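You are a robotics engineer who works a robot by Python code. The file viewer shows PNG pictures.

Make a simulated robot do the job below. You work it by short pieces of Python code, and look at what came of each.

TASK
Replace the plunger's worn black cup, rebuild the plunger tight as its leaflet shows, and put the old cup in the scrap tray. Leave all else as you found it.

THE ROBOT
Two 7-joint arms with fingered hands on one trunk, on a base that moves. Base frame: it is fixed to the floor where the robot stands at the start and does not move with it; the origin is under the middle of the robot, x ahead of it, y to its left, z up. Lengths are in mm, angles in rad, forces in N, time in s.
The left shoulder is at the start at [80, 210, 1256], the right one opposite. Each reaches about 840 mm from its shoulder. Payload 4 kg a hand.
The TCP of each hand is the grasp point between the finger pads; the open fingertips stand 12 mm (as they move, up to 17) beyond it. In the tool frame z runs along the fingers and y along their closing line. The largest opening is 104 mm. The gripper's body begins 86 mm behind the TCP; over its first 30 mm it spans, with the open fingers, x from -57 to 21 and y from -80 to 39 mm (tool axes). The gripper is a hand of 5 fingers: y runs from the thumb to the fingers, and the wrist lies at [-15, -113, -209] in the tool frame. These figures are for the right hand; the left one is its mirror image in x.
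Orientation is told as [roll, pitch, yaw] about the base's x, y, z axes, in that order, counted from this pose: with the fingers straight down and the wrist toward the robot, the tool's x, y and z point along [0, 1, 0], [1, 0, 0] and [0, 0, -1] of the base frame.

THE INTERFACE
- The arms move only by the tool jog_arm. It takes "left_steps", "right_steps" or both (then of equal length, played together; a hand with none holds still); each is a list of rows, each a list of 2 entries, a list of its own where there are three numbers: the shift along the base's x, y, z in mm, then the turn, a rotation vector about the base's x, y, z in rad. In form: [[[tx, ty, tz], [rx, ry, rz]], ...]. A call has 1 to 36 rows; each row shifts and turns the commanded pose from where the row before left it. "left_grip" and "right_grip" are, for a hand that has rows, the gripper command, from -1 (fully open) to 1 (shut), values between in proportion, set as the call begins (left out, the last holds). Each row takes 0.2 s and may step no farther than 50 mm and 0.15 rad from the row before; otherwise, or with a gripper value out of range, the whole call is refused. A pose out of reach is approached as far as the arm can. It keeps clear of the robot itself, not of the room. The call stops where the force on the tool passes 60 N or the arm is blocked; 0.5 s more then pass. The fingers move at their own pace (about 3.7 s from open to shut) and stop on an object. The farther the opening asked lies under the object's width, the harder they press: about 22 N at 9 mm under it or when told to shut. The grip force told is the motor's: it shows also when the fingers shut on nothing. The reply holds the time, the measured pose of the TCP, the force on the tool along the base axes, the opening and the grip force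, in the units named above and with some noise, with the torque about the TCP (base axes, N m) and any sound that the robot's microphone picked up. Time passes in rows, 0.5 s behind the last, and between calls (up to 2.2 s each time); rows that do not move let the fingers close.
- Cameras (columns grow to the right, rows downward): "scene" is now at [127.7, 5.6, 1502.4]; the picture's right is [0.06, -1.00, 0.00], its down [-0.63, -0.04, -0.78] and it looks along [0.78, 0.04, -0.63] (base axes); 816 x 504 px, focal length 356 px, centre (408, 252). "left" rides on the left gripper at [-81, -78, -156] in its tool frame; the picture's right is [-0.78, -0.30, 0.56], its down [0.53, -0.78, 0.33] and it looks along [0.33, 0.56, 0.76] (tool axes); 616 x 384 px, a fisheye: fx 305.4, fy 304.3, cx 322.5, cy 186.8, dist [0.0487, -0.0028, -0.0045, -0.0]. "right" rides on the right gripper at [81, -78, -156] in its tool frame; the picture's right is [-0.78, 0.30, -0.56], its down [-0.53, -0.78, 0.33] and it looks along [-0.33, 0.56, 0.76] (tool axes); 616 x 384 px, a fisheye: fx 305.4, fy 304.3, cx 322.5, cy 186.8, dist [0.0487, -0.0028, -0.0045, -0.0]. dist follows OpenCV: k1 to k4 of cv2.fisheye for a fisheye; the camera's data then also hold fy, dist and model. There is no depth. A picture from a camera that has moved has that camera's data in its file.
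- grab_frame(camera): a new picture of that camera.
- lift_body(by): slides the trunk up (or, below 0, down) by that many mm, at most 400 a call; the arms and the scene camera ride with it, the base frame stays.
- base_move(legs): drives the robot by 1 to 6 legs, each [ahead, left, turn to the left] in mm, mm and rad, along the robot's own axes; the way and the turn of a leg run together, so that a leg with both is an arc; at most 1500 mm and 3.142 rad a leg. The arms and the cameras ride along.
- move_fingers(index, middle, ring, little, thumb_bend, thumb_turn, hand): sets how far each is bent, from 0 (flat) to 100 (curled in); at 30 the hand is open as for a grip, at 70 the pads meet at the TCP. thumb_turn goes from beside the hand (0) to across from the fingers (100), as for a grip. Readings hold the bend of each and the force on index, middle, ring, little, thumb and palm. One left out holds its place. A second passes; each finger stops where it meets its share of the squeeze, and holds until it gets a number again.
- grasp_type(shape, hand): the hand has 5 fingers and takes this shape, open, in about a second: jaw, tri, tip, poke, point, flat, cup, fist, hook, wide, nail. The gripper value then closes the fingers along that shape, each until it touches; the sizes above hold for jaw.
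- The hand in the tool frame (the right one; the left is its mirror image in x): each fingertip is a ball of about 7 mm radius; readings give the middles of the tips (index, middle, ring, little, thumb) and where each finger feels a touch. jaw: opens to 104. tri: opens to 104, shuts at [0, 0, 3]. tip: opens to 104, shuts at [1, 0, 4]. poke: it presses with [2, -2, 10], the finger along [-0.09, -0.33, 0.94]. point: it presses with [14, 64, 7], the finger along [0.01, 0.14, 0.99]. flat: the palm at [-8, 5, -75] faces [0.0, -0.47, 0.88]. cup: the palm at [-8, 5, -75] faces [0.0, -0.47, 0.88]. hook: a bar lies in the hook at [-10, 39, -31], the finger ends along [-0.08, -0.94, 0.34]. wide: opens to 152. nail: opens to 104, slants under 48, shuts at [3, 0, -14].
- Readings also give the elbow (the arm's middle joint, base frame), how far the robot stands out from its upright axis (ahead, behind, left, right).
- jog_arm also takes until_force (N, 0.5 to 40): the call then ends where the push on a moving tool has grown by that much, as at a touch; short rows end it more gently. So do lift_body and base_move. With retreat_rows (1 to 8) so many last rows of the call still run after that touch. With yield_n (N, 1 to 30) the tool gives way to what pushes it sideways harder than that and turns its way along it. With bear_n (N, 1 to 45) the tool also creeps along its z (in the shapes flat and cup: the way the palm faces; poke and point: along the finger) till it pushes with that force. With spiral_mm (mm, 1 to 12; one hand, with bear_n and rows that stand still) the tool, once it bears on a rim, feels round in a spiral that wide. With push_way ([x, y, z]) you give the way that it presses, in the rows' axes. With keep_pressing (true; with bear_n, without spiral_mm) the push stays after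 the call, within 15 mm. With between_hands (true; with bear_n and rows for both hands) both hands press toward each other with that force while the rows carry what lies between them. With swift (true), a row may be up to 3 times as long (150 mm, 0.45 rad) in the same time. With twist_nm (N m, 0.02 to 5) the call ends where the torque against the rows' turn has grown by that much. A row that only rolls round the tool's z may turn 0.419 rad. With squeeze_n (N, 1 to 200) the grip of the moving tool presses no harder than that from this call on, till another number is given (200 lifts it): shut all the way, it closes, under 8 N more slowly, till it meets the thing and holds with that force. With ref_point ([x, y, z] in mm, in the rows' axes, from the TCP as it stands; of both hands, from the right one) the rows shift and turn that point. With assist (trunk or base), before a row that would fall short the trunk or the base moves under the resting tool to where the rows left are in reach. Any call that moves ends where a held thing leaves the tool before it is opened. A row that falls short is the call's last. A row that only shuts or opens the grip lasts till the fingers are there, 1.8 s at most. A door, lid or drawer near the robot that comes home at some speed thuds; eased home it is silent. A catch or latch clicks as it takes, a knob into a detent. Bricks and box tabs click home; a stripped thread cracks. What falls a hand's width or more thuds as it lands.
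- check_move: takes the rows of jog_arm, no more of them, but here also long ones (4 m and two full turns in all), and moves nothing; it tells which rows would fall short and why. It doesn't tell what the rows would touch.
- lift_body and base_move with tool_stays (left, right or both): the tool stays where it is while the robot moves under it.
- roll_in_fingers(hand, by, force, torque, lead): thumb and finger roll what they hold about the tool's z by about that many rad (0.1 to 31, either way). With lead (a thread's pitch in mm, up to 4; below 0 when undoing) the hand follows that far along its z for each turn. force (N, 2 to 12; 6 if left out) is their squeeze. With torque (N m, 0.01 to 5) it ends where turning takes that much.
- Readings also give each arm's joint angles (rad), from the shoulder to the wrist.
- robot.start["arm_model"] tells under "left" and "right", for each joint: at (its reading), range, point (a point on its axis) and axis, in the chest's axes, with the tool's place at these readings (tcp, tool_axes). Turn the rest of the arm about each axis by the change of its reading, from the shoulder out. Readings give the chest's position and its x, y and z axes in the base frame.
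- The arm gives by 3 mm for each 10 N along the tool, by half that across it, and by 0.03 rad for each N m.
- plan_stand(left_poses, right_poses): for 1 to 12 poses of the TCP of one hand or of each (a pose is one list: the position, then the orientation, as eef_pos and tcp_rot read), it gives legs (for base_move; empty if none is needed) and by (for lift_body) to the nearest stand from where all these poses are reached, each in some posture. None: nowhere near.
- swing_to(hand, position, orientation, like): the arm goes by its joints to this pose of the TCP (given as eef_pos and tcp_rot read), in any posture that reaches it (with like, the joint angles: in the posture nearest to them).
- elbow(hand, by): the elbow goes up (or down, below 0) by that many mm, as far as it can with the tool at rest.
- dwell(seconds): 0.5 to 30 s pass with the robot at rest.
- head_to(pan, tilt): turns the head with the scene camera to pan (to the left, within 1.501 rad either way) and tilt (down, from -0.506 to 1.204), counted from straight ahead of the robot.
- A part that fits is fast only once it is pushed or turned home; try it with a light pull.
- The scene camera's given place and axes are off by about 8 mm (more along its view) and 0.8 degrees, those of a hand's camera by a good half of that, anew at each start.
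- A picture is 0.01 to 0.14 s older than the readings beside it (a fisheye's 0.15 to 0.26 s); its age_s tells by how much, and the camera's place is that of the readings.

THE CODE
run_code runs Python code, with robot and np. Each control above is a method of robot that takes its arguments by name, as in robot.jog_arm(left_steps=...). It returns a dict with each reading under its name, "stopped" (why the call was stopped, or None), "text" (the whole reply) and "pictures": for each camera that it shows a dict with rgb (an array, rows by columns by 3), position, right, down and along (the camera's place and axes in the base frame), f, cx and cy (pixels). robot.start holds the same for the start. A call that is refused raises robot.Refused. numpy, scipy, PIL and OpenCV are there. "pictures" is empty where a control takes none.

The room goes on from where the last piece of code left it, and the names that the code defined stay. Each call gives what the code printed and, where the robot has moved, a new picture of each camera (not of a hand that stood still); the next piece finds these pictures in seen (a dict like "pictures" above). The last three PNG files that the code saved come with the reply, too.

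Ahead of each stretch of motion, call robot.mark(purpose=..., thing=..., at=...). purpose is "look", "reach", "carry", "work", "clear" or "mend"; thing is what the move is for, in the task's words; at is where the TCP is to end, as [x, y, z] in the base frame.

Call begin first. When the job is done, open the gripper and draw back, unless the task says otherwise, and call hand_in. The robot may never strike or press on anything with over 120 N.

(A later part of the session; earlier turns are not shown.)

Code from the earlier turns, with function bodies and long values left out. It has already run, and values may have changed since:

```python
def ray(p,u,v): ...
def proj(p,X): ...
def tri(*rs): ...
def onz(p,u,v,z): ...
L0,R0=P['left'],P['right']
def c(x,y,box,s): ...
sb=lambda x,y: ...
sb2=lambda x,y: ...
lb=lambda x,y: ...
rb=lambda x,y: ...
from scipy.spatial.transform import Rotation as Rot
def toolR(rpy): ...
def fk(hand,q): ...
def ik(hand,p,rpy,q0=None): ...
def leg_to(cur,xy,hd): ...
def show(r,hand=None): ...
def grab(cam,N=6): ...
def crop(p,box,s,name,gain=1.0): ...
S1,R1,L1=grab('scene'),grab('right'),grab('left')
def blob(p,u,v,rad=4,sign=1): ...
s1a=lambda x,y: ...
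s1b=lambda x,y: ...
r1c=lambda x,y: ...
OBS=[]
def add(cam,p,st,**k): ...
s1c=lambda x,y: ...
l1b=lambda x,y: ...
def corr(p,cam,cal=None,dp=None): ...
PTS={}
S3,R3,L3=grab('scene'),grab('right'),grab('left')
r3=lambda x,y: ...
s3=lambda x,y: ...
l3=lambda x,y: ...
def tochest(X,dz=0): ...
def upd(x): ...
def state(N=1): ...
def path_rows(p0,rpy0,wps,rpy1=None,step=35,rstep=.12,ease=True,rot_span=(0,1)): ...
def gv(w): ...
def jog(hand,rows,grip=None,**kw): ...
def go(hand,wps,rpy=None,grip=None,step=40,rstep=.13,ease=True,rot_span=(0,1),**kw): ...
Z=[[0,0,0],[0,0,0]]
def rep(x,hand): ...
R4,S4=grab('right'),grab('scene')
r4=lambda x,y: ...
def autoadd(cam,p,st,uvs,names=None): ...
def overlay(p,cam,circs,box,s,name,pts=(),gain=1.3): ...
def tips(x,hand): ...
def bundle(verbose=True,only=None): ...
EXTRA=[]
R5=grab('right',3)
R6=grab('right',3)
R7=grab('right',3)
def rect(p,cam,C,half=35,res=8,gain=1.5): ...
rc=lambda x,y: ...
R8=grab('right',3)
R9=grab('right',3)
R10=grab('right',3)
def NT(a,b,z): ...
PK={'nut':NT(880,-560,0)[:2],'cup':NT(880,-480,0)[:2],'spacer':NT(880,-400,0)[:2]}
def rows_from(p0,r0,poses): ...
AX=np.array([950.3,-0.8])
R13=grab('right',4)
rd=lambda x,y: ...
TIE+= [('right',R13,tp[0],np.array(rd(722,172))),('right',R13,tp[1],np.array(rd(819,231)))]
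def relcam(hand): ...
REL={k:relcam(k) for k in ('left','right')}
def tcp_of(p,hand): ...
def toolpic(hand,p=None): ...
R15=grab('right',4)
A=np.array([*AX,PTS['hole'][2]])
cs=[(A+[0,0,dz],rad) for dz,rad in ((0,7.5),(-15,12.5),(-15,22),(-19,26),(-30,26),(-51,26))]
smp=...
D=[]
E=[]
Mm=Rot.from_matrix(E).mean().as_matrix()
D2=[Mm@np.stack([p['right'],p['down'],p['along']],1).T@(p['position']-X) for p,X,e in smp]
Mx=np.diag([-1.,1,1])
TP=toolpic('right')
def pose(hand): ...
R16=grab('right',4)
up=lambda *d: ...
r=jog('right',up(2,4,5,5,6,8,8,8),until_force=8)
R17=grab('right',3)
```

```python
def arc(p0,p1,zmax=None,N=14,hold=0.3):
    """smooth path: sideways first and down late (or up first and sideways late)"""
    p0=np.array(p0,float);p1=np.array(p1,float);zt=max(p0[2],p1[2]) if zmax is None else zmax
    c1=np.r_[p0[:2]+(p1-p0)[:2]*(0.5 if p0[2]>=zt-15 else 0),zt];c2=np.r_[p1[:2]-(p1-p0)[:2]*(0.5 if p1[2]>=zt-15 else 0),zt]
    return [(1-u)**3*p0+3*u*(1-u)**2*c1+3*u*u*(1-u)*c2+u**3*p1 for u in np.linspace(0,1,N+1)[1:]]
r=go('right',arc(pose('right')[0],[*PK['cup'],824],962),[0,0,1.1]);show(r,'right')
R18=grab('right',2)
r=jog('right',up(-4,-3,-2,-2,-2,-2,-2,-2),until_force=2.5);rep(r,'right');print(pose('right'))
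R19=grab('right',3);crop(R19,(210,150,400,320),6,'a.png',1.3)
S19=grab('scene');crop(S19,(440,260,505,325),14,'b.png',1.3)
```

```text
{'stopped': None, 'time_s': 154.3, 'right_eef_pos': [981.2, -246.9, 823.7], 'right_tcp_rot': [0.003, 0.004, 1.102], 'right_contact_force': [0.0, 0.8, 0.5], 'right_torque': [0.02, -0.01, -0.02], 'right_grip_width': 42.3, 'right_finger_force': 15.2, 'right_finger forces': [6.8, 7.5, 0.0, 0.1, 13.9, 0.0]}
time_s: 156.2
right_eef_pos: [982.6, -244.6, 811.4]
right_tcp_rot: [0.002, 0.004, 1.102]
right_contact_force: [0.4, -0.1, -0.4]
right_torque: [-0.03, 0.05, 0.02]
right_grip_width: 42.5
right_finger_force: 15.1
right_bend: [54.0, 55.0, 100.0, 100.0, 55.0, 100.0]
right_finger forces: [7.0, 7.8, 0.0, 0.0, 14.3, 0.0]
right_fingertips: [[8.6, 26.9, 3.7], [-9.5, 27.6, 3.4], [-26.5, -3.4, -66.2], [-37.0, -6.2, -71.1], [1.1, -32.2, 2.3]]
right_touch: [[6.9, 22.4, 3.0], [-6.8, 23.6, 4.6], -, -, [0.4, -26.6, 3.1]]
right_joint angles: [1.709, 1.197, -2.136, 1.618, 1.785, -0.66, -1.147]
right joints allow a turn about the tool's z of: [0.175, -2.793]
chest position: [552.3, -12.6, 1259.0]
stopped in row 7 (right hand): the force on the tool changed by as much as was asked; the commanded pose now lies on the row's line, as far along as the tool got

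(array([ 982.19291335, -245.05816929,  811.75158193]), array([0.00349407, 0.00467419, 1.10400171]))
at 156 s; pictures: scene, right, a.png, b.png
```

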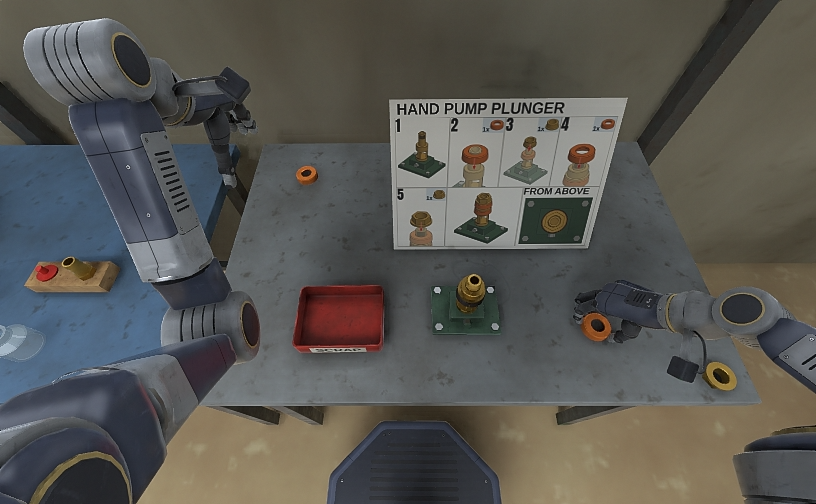

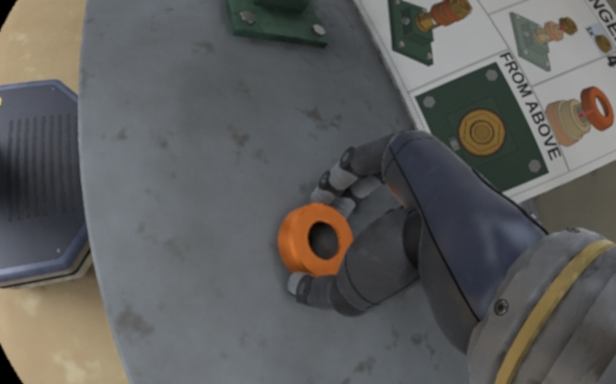

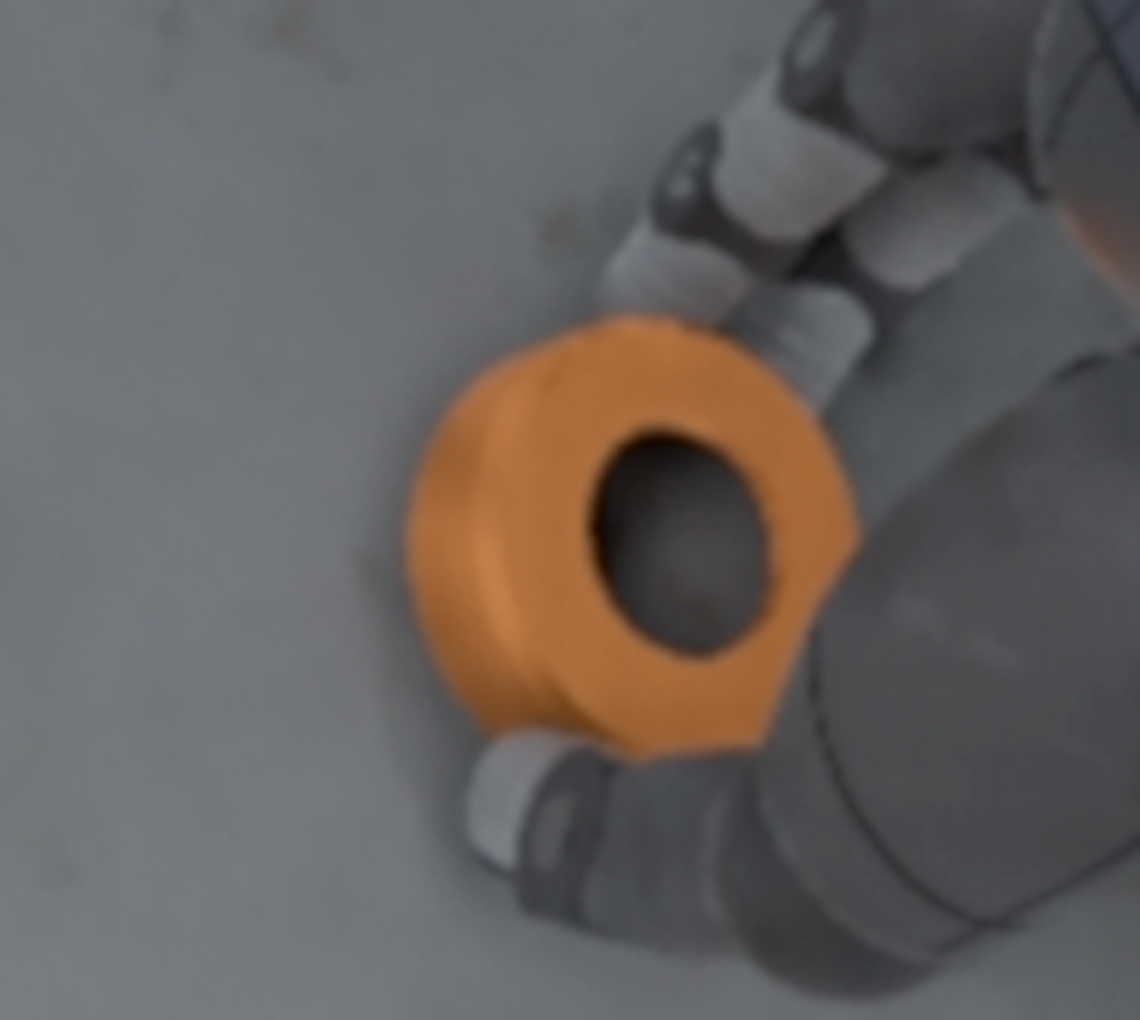

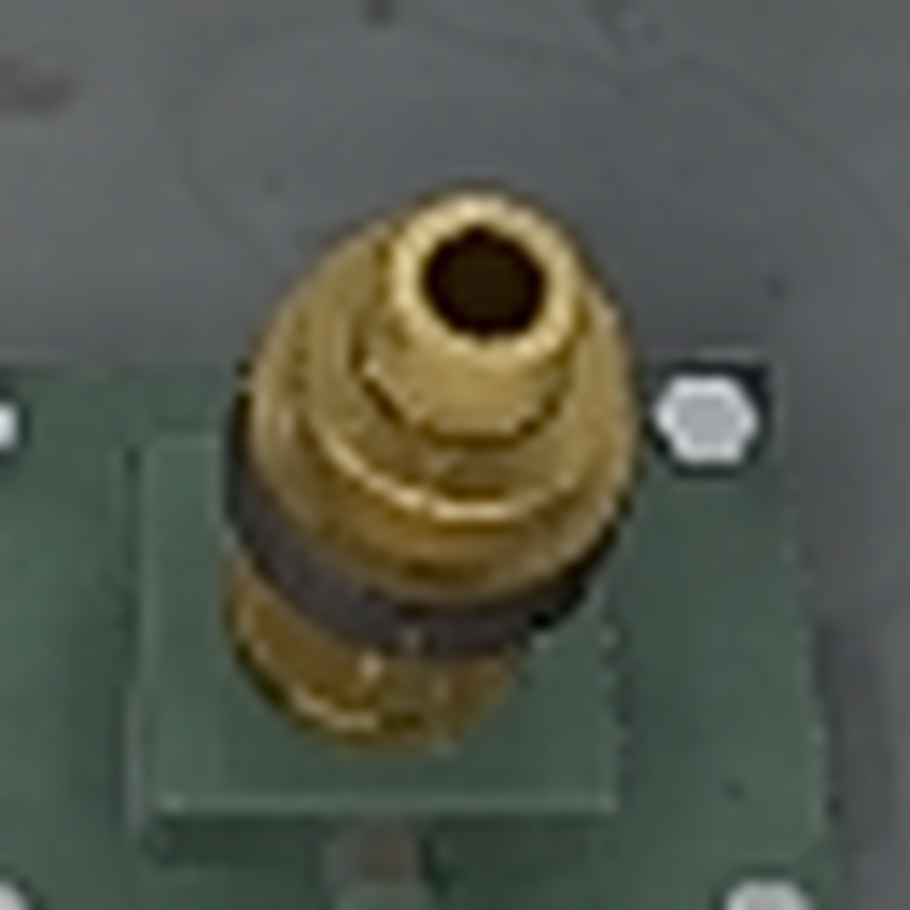

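```python
EXTRA.append(lambda zt,X:(zt-800.0)/.5)
bundle()
ZS=PTS['hole'][2]
robot.mark(purpose='clear',thing="upper cup",at=[*PK['cup'].round(),840])
r=jog('right',[Z],grip=gv(68),squeeze_n=15);show(r,'right')
R20=grab('right',3)
robot.mark(purpose='reach',thing="brass spacer",at=[950,-1,912])
p0=pose('right')[0]
rows=path_rows(*pose('right'),[p0+[0,0,20]]+arc(p0+[0,0,20],[*AX,956],985),[0,0,1.2],40)
r=jog('right',rows+[Z]);rep(r,'right');print(pose('right'))
R21=grab('right',4)
A=np.array([*AX,ZS])
cs=[(A+[0,0,dz],rad) for dz,rad in ((0,7.5),(-18,13),(-18,20),(-32,20),(-32,24),(-36,24),(-51,26))]
overlay(R21,'right',cs,(225,195,345,305),9,'a.png')
crop(R21,(225,195,345,305),9,'b.png',1.3)
```

```text
scene [-7.6 -2.5 15.5] [-0.0002 -0.0087 -0.0015]
left [-2.1  3.8 -6.5] [-0.0055  0.0002  0.0027]
right [  1.1  -0.7 -10.8] [-0.0038  0.0016  0.0092]
zt 800.0 0.5 rms [('s', 0.31), ('l', 0.39), ('r', 0.28), ('s', 0.21), ('r', 0.49), ('l', 0.26), ('r', 0.26), ('s', 0.34), ('l', 0.19), ('r', 0.34), ('r', 0.16), ('r', 0.47), ('r', 0.24), ('r', 0.15)]
FL [898.4  39.8 814.1] sd [0.4 0.4 0.9]
cup [1196.5  449.4  812.4] sd [1.6 1.3 1.7]
h1 [971.4   5.  933.3] sd [0.5 0.4 1. ]
h4 [929.7  -6.4 933.3] sd [0.4 0.4 1. ]
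hole [950.2  -0.5 932.1] sd [0.5 0.4 1. ]
{'stopped': None, 'time_s': 157.7, 'right_eef_pos': [982.4, -243.1, 813.1], 'right_tcp_rot': [0.002, 0.004, 1.102], 'right_contact_force': [-0.5, 0.5, -0.8], 'right_torque': [-0.02, -0.01, 0.0], 'right_grip_width': 69.2, 'right_finger_force': 0.1, 'right_finger forces': [0.0, 0.0, 0.0, 0.0, 0.0, 0.1]}
time_s: 160.6
right_eef_pos: [949.5, -0.7, 955.9]
right_tcp_rot: [-0.004, 0.002, 1.193]
right_contact_force: [0.5, 0.0, 0.6]
right_torque: [-0.01, -0.05, 0.03]
right_grip_width: 69.2
right_finger_force: 0.1
right_bend: [43.0, 44.0, 95.0, 96.0, 43.0, 99.0]
right_finger forces: [0.1, 0.1, 0.1, 0.1, 0.0, 0.1]
right_fingertips: [[9.3, 41.5, 4.5], [-9.5, 41.4, 4.0], [-25.3, -7.2, -55.8], [-37.0, -7.7, -61.8], [-0.6, -41.5, 3.4]]
right_joint angles: [0.998, 1.454, -1.915, 2.101, 1.068, -0.721, 0.354]
right joints allow a turn about the tool's z of: [1.396, -3.491]
chest position: [552.7, -11.2, 1257.7]

(array([948.99698304,  -1.46755822, 955.94918281]), array([-0.00437489,  0.00122372,  1.19275767]))
at 161 s; pictures: scene, right, a.png, b.png
```

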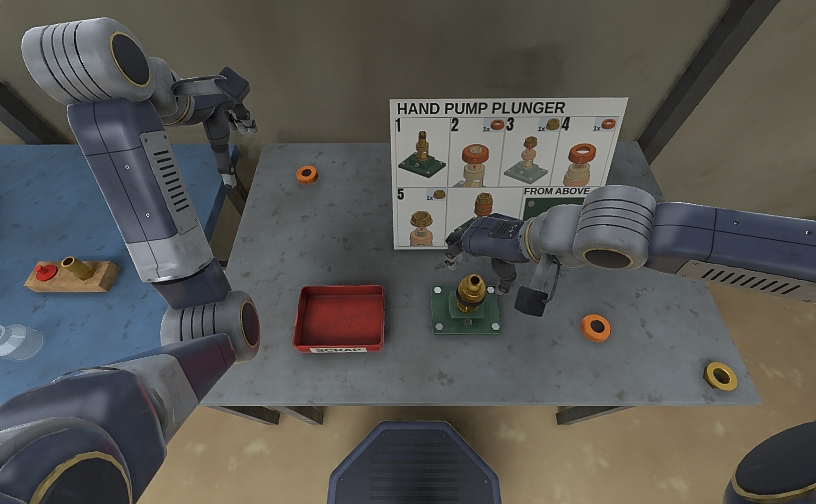

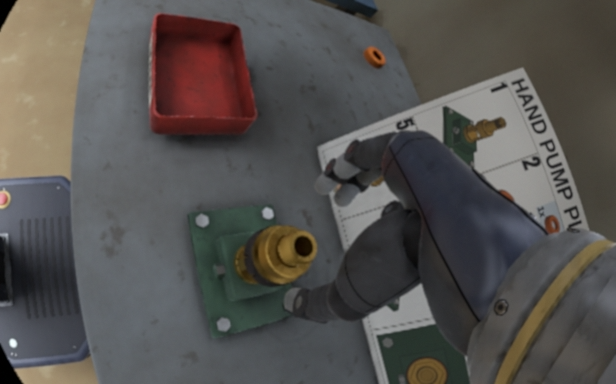

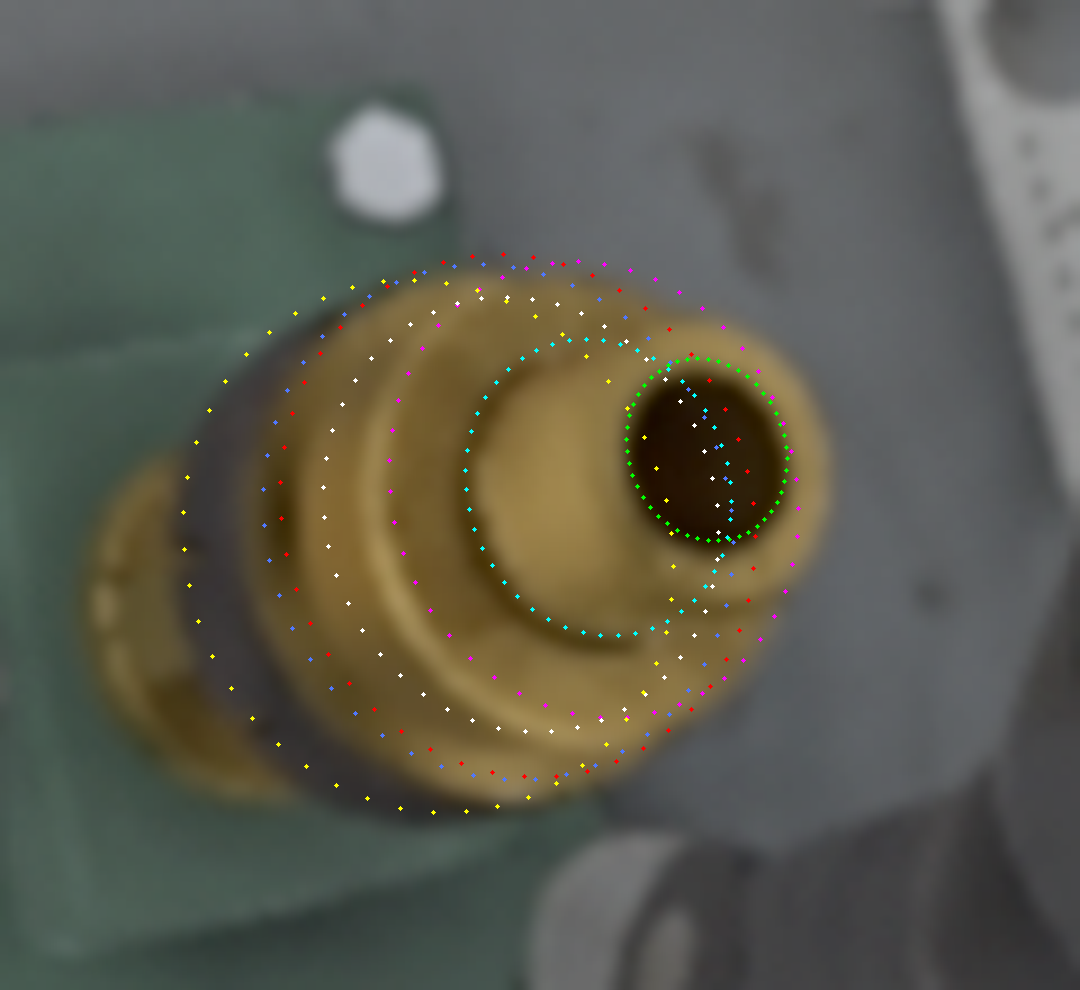

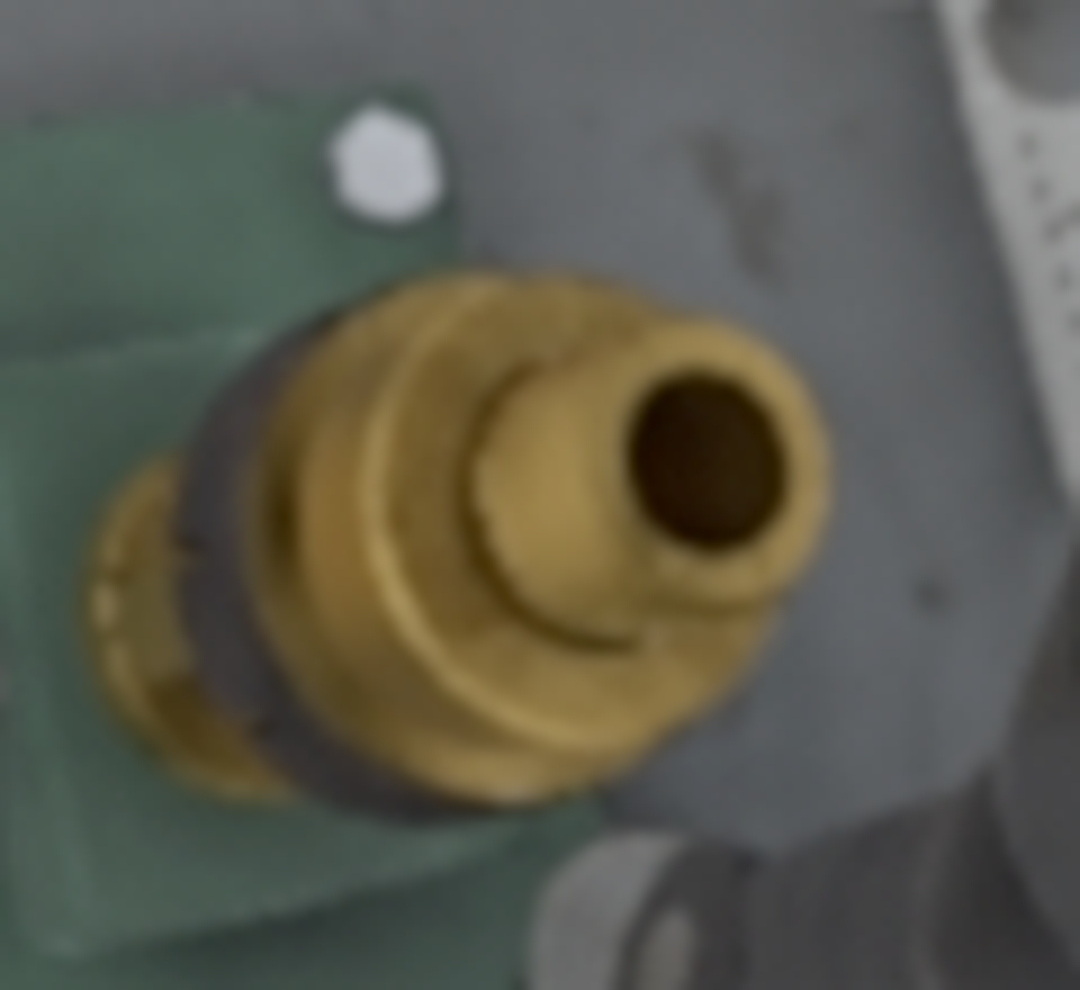

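```python
r=go('right',[[*AX,935],[*AX,910]],[0,0,1.2],grip=gv(62),step=22);print(pose('right'));show(r,'right')
r=jog('right',[Z,Z],grip=1,squeeze_n=16);rep(r,'right');print(pose('right'))
cs=[(A+[0,0,dz],rad) for dz,rad in ((0,7.5),(-19,13),(-19,20.5),(-33,20.5),(-33,24),(-37,24),(-52,26))]
R22=grab('right',3);overlay(R22,'right',cs,(230,150,400,320),6,'a.png',tips(r,'right')[[0,1,4]])
```

```text
(array([949.2407991 ,  -0.55567163, 909.22001825]), array([ 0.00344887, -0.00235586,  1.20283391]))
{'stopped': None, 'time_s': 161.8, 'right_eef_pos': [949.9, 0.4, 910.0], 'right_tcp_rot': [0.001, -0.003, 1.201], 'right_contact_force': [-0.4, 0.0, 0.4], 'right_torque': [-0.03, 0.0, -0.04], 'right_grip_width': 62.1, 'right_finger_force': 0.1, 'right_finger forces': [0.0, 0.1, 0.0, 0.0, 0.0, 0.1]}
time_s: 163.9
right_eef_pos: [950.2, 0.3, 910.0]
right_tcp_rot: [0.001, -0.003, 1.201]
right_contact_force: [1.2, -0.6, 1.1]
right_mean force: [-0.29, 0.24, 0.09]
right_torque: [-0.02, 0.0, -0.01]
right_grip_width: 33.4
right_finger_force: 16.4
right_bend: [58.0, 59.0, 99.0, 100.0, 56.0, 100.0]
right_finger forces: [8.0, 7.2, 0.0, 0.1, 14.8, 0.0]
right_fingertips: [[9.5, 21.9, 3.9], [-9.3, 22.4, 3.9], [-24.8, -7.2, -61.9], [-35.2, -7.5, -67.8], [0.3, -26.2, 3.1]]
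right_touch: [[7.0, 18.1, 4.5], [-6.5, 18.1, 2.7], -, -, [-0.5, -21.0, 3.1]]
right_joint angles: [1.005, 1.332, -2.021, 2.018, 0.946, -0.656, 0.318]
right joints allow a turn about the tool's z of: [1.571, -0.175]
chest position: [552.8, -11.2, 1257.6]

(array([949.43391224,  -0.7331133 , 909.22857712]), array([ 0.00360342, -0.00264281,  1.20261204]))
at 164 s; pictures: scene, right, a.png
```

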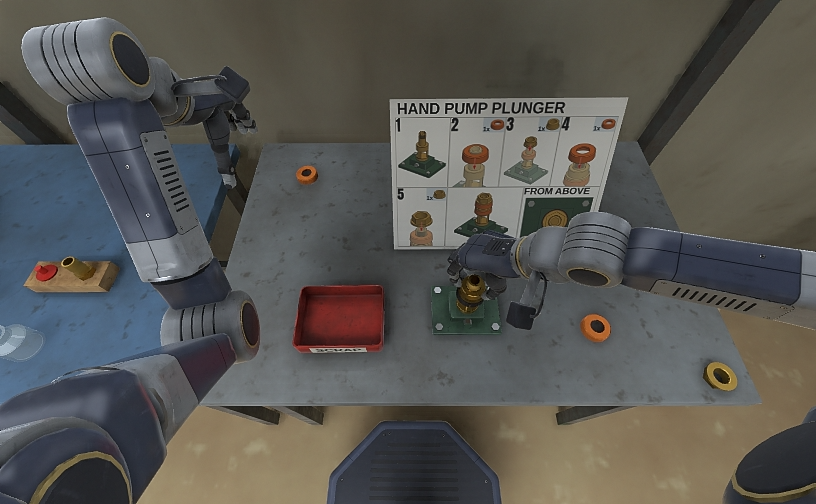

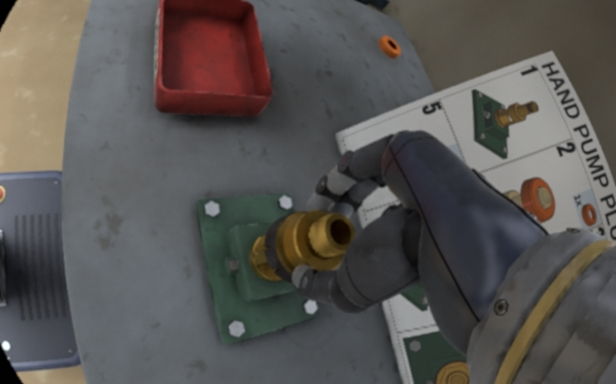

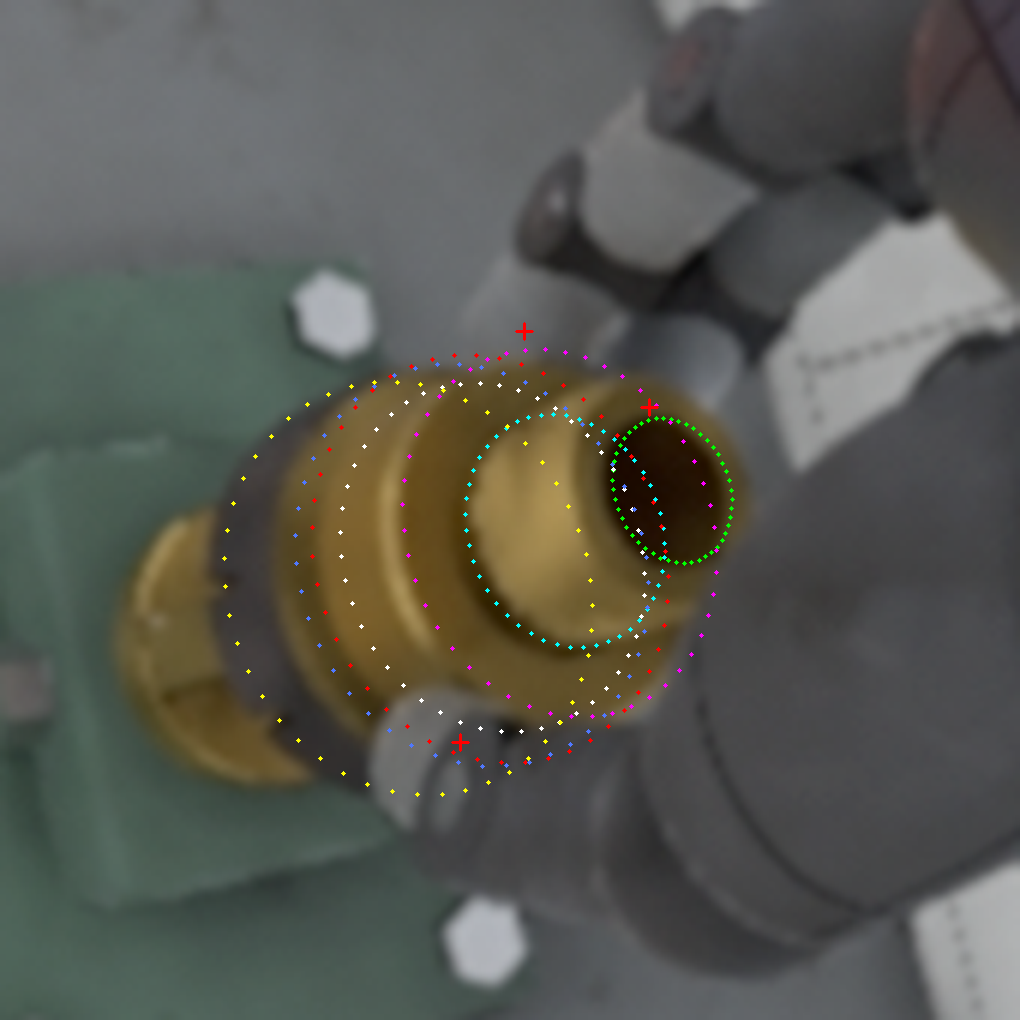

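```python
robot.mark(purpose='carry',thing="brass spacer",at=[*PK['spacer'].round(),815])
r=jog('right',up(2,4,5,5,5,5,5,5,5,5,8),until_force=8);rep(r,'right');print(pose('right'))
R23=grab('right',3);crop(R23,(210,150,400,320),6,'a.png',1.3)
```

```text
time_s: 166.6
right_eef_pos: [950.5, 1.0, 965.6]
right_tcp_rot: [0.003, -0.002, 1.213]
right_contact_force: [0.3, 0.6, -1.8]
right_torque: [0.03, 0.0, 0.0]
right_grip_width: 32.4
right_finger_force: 16.2
right_bend: [58.0, 58.0, 100.0, 100.0, 56.0, 100.0]
right_finger forces: [6.9, 7.0, 0.0, 0.0, 14.6, 0.0]
right_fingertips: [[9.4, 22.5, 3.4], [-9.3, 22.4, 3.9], [-25.7, -4.7, -65.6], [-36.7, -5.8, -70.2], [0.3, -26.2, 3.1]]
right_touch: [[7.2, 17.5, 3.9], [-7.2, 18.2, 2.9], -, -, [-0.6, -20.8, 2.9]]
right_joint angles: [0.998, 1.487, -1.894, 2.096, 1.145, -0.705, 0.304]
right joints allow a turn about the tool's z of: [2.443, -3.316]
chest position: [552.8, -11.2, 1258.0]

(array([949.3978907 ,   0.43794246, 965.43886443]), array([ 0.00399688, -0.00333908,  1.20990391]))
at 167 s; pictures: scene, right, a.png
```

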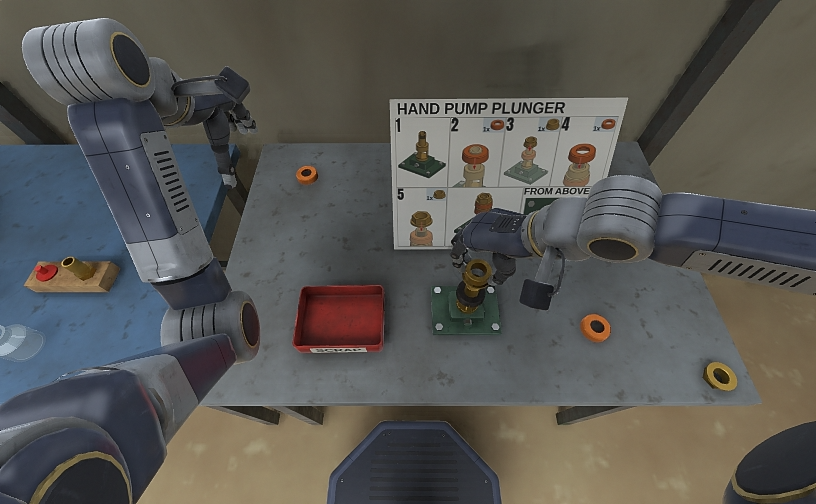

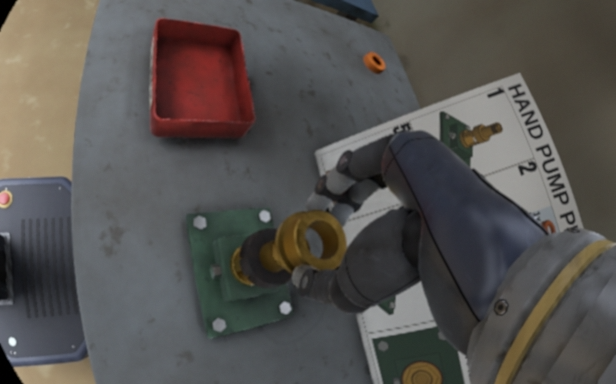

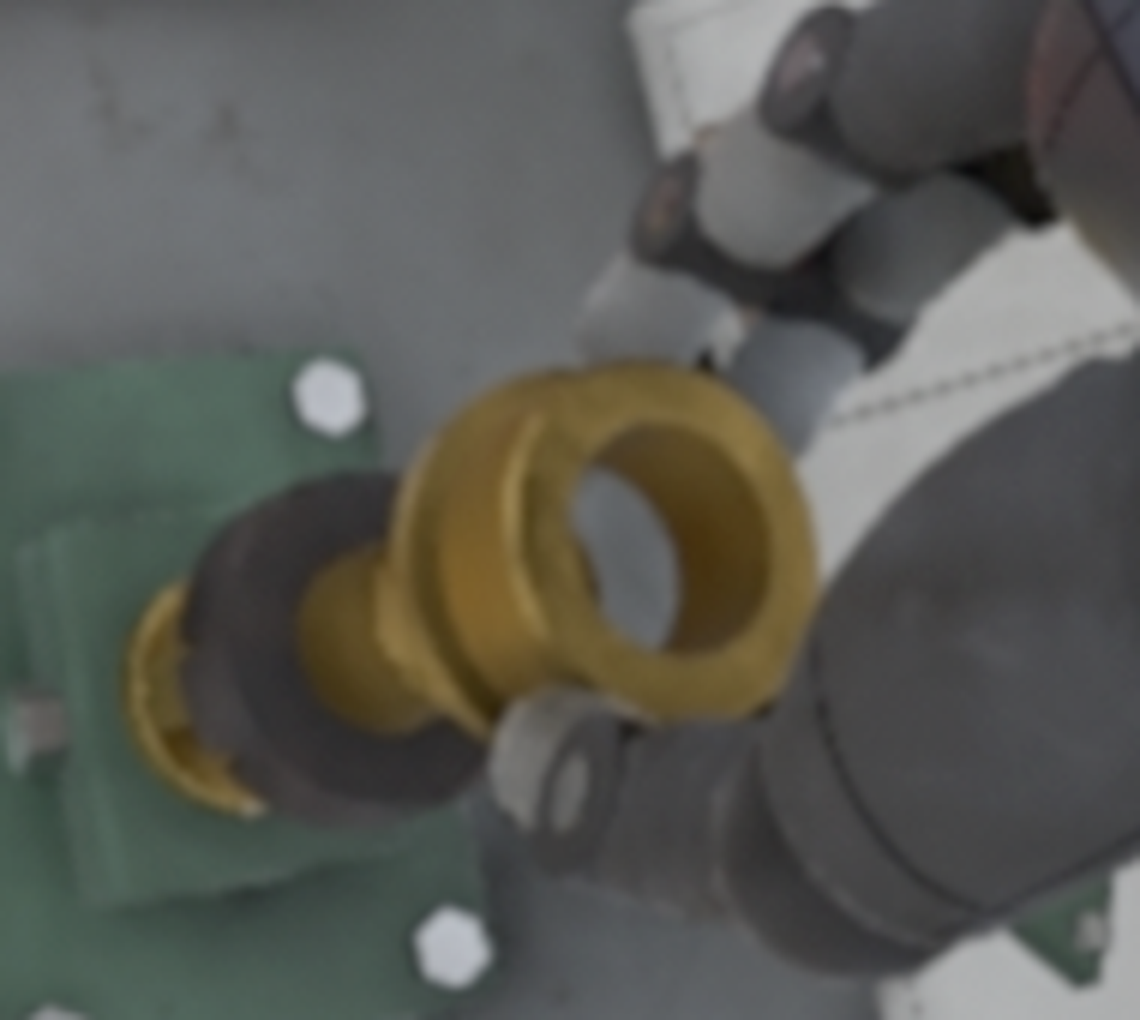

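```python
robot.mark(purpose='reach',thing="worn black cup",at=[950,-1,890])
upd(robot.grasp_type(shape='tri',hand='left'))
WAIT=NT(950,-480,968)
rr=path_rows(*pose('right'),[WAIT],[0,0,1.1],35)
pl,rl=pose('left');print(pl,rl)
ll=path_rows(pl,rl,arc(pl,[*AX,960]),[0,0,-0.6],40)+[Z,Z]
rr=rr+[Z]*(len(ll)-len(rr))
ck=robot.check_move(left_steps=ll,right_steps=rr)['text'];print(ck)
if ck.startswith('every row'):
    r=upd(robot.jog_arm(left_steps=ll,right_steps=rr,left_grip=gv(72)));print(r['text']);print(pose('left'))
    L24=grab('left',4);R24=grab('right',3)
    crop(L24,(250,130,470,350),5,'a.png',1.3);crop(R24,(210,150,400,320),6,'b.png',1.3)
```

```text
[ 995.71165065  399.54328512 1068.74239716] [-0.00010333  0.00178028  0.27167044]
every row is in reach
left fingertips at the last pose, as now bent (base frame): [[991.0, -40.0, 959.0], [1002.0, -27.0, 958.0], [957.0, 24.0, 1013.0], [960.0, 35.0, 1018.0], [899.0, 32.0, 960.0]]
right fingertips at the last pose, as now bent (base frame): [[1047.0, -181.0, 963.0], [1064.0, -189.0, 963.0], [1065.0, -221.0, 1032.0], [1076.0, -227.0, 1037.0], [1034.0, -228.0, 964.0]]
time_s: 171.8
left_eef_pos: [946.7, 0.6, 961.0]
left_tcp_rot: [0.003, 0.001, -0.595]
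left_contact_force: [0.3, -0.7, 0.4]
left_mean force: [-0.07, 0.05, 0.03]
left_torque: [-0.01, -0.01, -0.04]
left_grip_width: 71.6
left_finger_force: 0.0
left_shape: tri
left_bend: [42.0, 42.0, 95.0, 96.0, 43.0, 99.0]
left_finger forces: [0.1, 0.1, 0.1, 0.0, 0.0, 0.1]
left_fingertips: [[-8.3, 43.0, 4.2], [9.8, 43.8, 3.1], [25.6, -6.3, -55.3], [36.7, -10.2, -60.9], [0.0, -44.0, 2.6]]
left_joint angles: [-0.367, 0.414, -0.424, 1.847, 0.194, -1.567, 0.01]
left_elbow: [674.9, 210.1, 976.3]
right_eef_pos: [1046.4, -203.8, 967.5]
right_tcp_rot: [-0.004, -0.004, 1.098]
right_contact_force: [-0.6, 0.5, -1.1]
right_mean force: [-0.08, -0.09, -1.98]
right_torque: [0.0, -0.01, 0.0]
right_grip_width: 32.5
right_finger_force: 16.5
right_shape: tri
right_bend: [58.0, 59.0, 100.0, 100.0, 56.0, 100.0]
right_finger forces: [7.6, 7.9, 0.1, 0.1, 14.9, 0.0]
right_fingertips: [[8.1, 21.4, 4.6], [-9.3, 22.4, 3.9], [-25.7, -4.7, -65.6], [-36.7, -5.8, -70.2], [0.3, -26.2, 3.1]]
right_touch: [[6.5, 18.1, 4.0], [-7.0, 17.5, 3.5], -, -, [-1.7, -21.3, 3.6]]
right_joint angles: [1.506, 1.497, -1.813, 1.763, 1.887, -0.82, -0.763]
right_elbow: [763.0, -482.9, 1241.1]
left joints allow a turn about the tool's z of: [3.316, -1.222]
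right joints allow a turn about the tool's z of: [0.349, -2.618]
trunk travel left (down, up): [-634.0, 206.0]
robot x, y, heading: [547.0, -13.6, 0.275]
stands out: [486.0, 270.0, 292.0, 571.0]
chest position: [552.4, -11.0, 1258.4]
chest axes: [[0.9629, 0.2698, -0.0019], [-0.2698, 0.9629, 0.0015], [0.0023, -0.0009, 1.0]]
head pan, tilt: [0.0, 1.021]
(array([946.46509386,   0.03512189, 960.71595488]), array([ 0.00491676,  0.00119693, -0.59590574]))
at 172 s; pictures: scene, right, left, a.png, b.png
```

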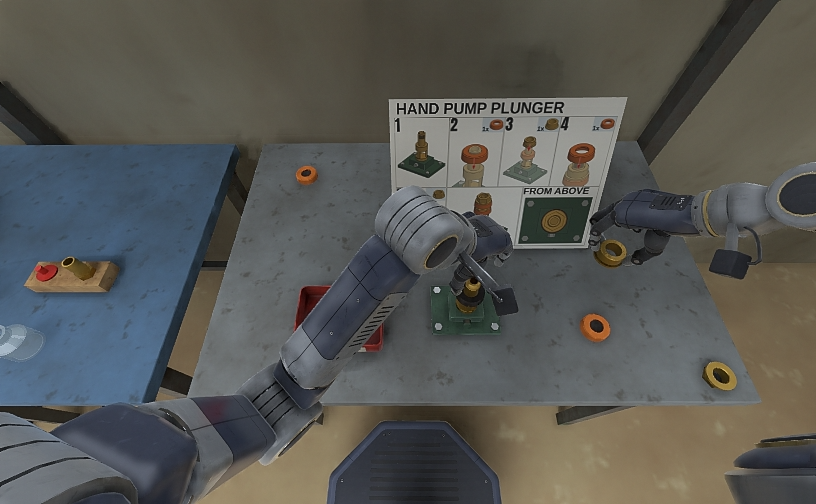

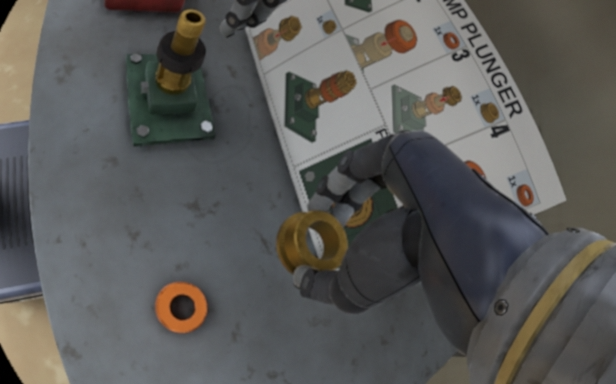

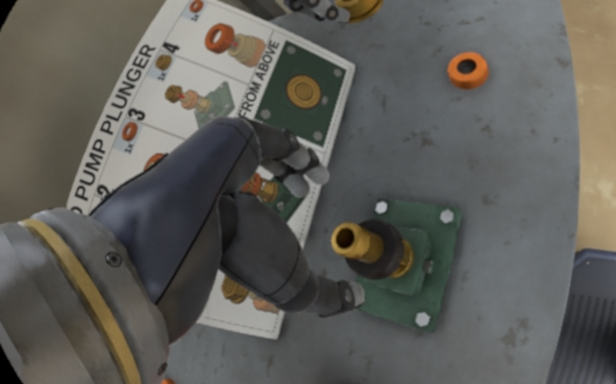

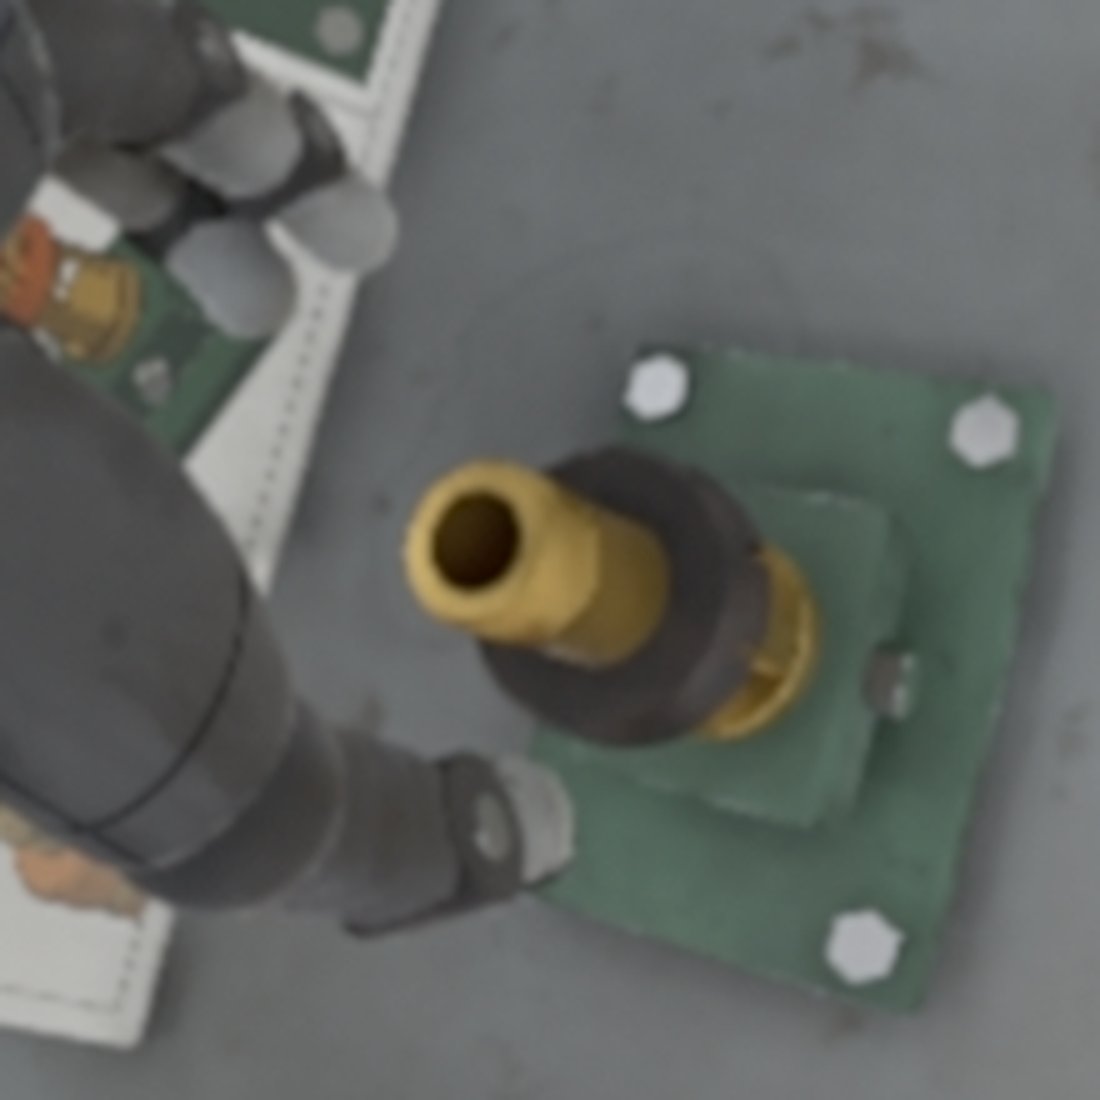

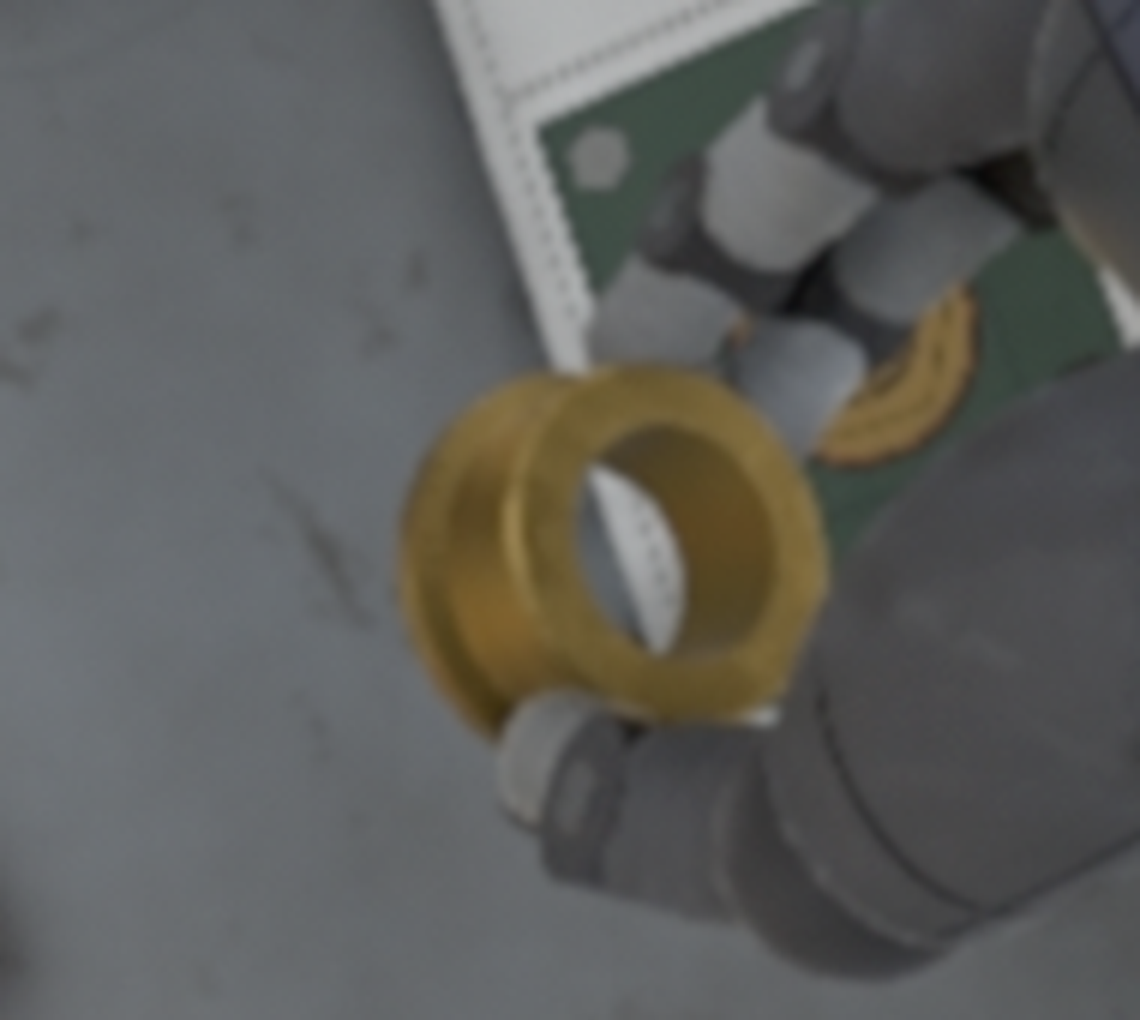

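```python
ld=lambda x,y:c(x,y,(250,130),5)
autoadd('left',L24,24,[ld(475,540),ld(657,387),ld(985,432),ld(864,946),ld(140,1049)],['FL','FR','BL','BR','hole','lBL'])
autoadd('right',R24,24,[blob(R24,207,126,8),blob(R24,143,130,8),blob(R24,193,17,7,-1)],['FL','FR','BL','BR','hole'])
TL=toolpic('left')
TIE+=[('left',TL,np.array([-8.6,43.2,4.2]),np.array(ld(351,228))),('left',TL,np.array([9.0,43.3,3.7]),np.array(ld(251,293)))]
bundle()
print([ (proj(corr(x[1],x[0]),x[2])[0]-x[3]).round(1) for x in TIE])
ZS=PTS['hole'][2];A=np.array([*AX,ZS])
cs=[(A+[0,0,dz],rad) for dz,rad in ((0,7.5),(-19,12),(-38,12.5),(-38,21.5),(-42,25.6),(-53,25.6))]
overlay(L24,'left',cs,(315,195,435,300),9,'a.png')
overlay(R24,'right',cs,(135,0,235,100),10,'b.png')
```

```text
hole [-0.7 -0. ]; BR [-0.8  1.7]; FR [-0.7  1.8]; FL [-0.9  1.7]; lBL [-0.8  1.8]; 
BR [-0.1 -1.3]; FR [ 0.1 -1.6]; hole [-1.1 -1.6]; 
scene [-6.3 -2.3 17.3] [-0.0002 -0.0099 -0.0004]
left [-1.2  4.9 -4.9] [-0.0023  0.0006  0.0012]
right [ 1.4  0.3 -9.4] [-0.0019 -0.0002  0.0105]
zt 800.0 0.5 rms [('s', 0.28), ('l', 0.34), ('r', 0.24), ('s', 0.21), ('r', 0.51), ('l', 0.26), ('r', 0.27), ('s', 0.34), ('l', 0.22), ('r', 0.35), ('r', 0.2), ('r', 0.49), ('r', 0.25), ('r', 0.15), ('l', 0.34), ('r', 0.26)]
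FL [898.6  39.8 814.2] sd [0.3 0.3 0.8]
cup [1195.9  448.3  812.9] sd [1.5 1.1 1.7]
h1 [971.4   4.8 933. ] sd [0.5 0.4 0.9]
h4 [929.8  -6.6 933. ] sd [0.4 0.4 0.9]
hole [950.   -0.8 932.3] sd [0.4 0.3 0.8]
[array([ 0.3, -0.7]), array([ 1.5, -1.9]), array([-1.1, -0.1]), array([-0.1,  0.9]), array([0.9, 0.7])]
at 172 s; pictures: a.png, b.png
```

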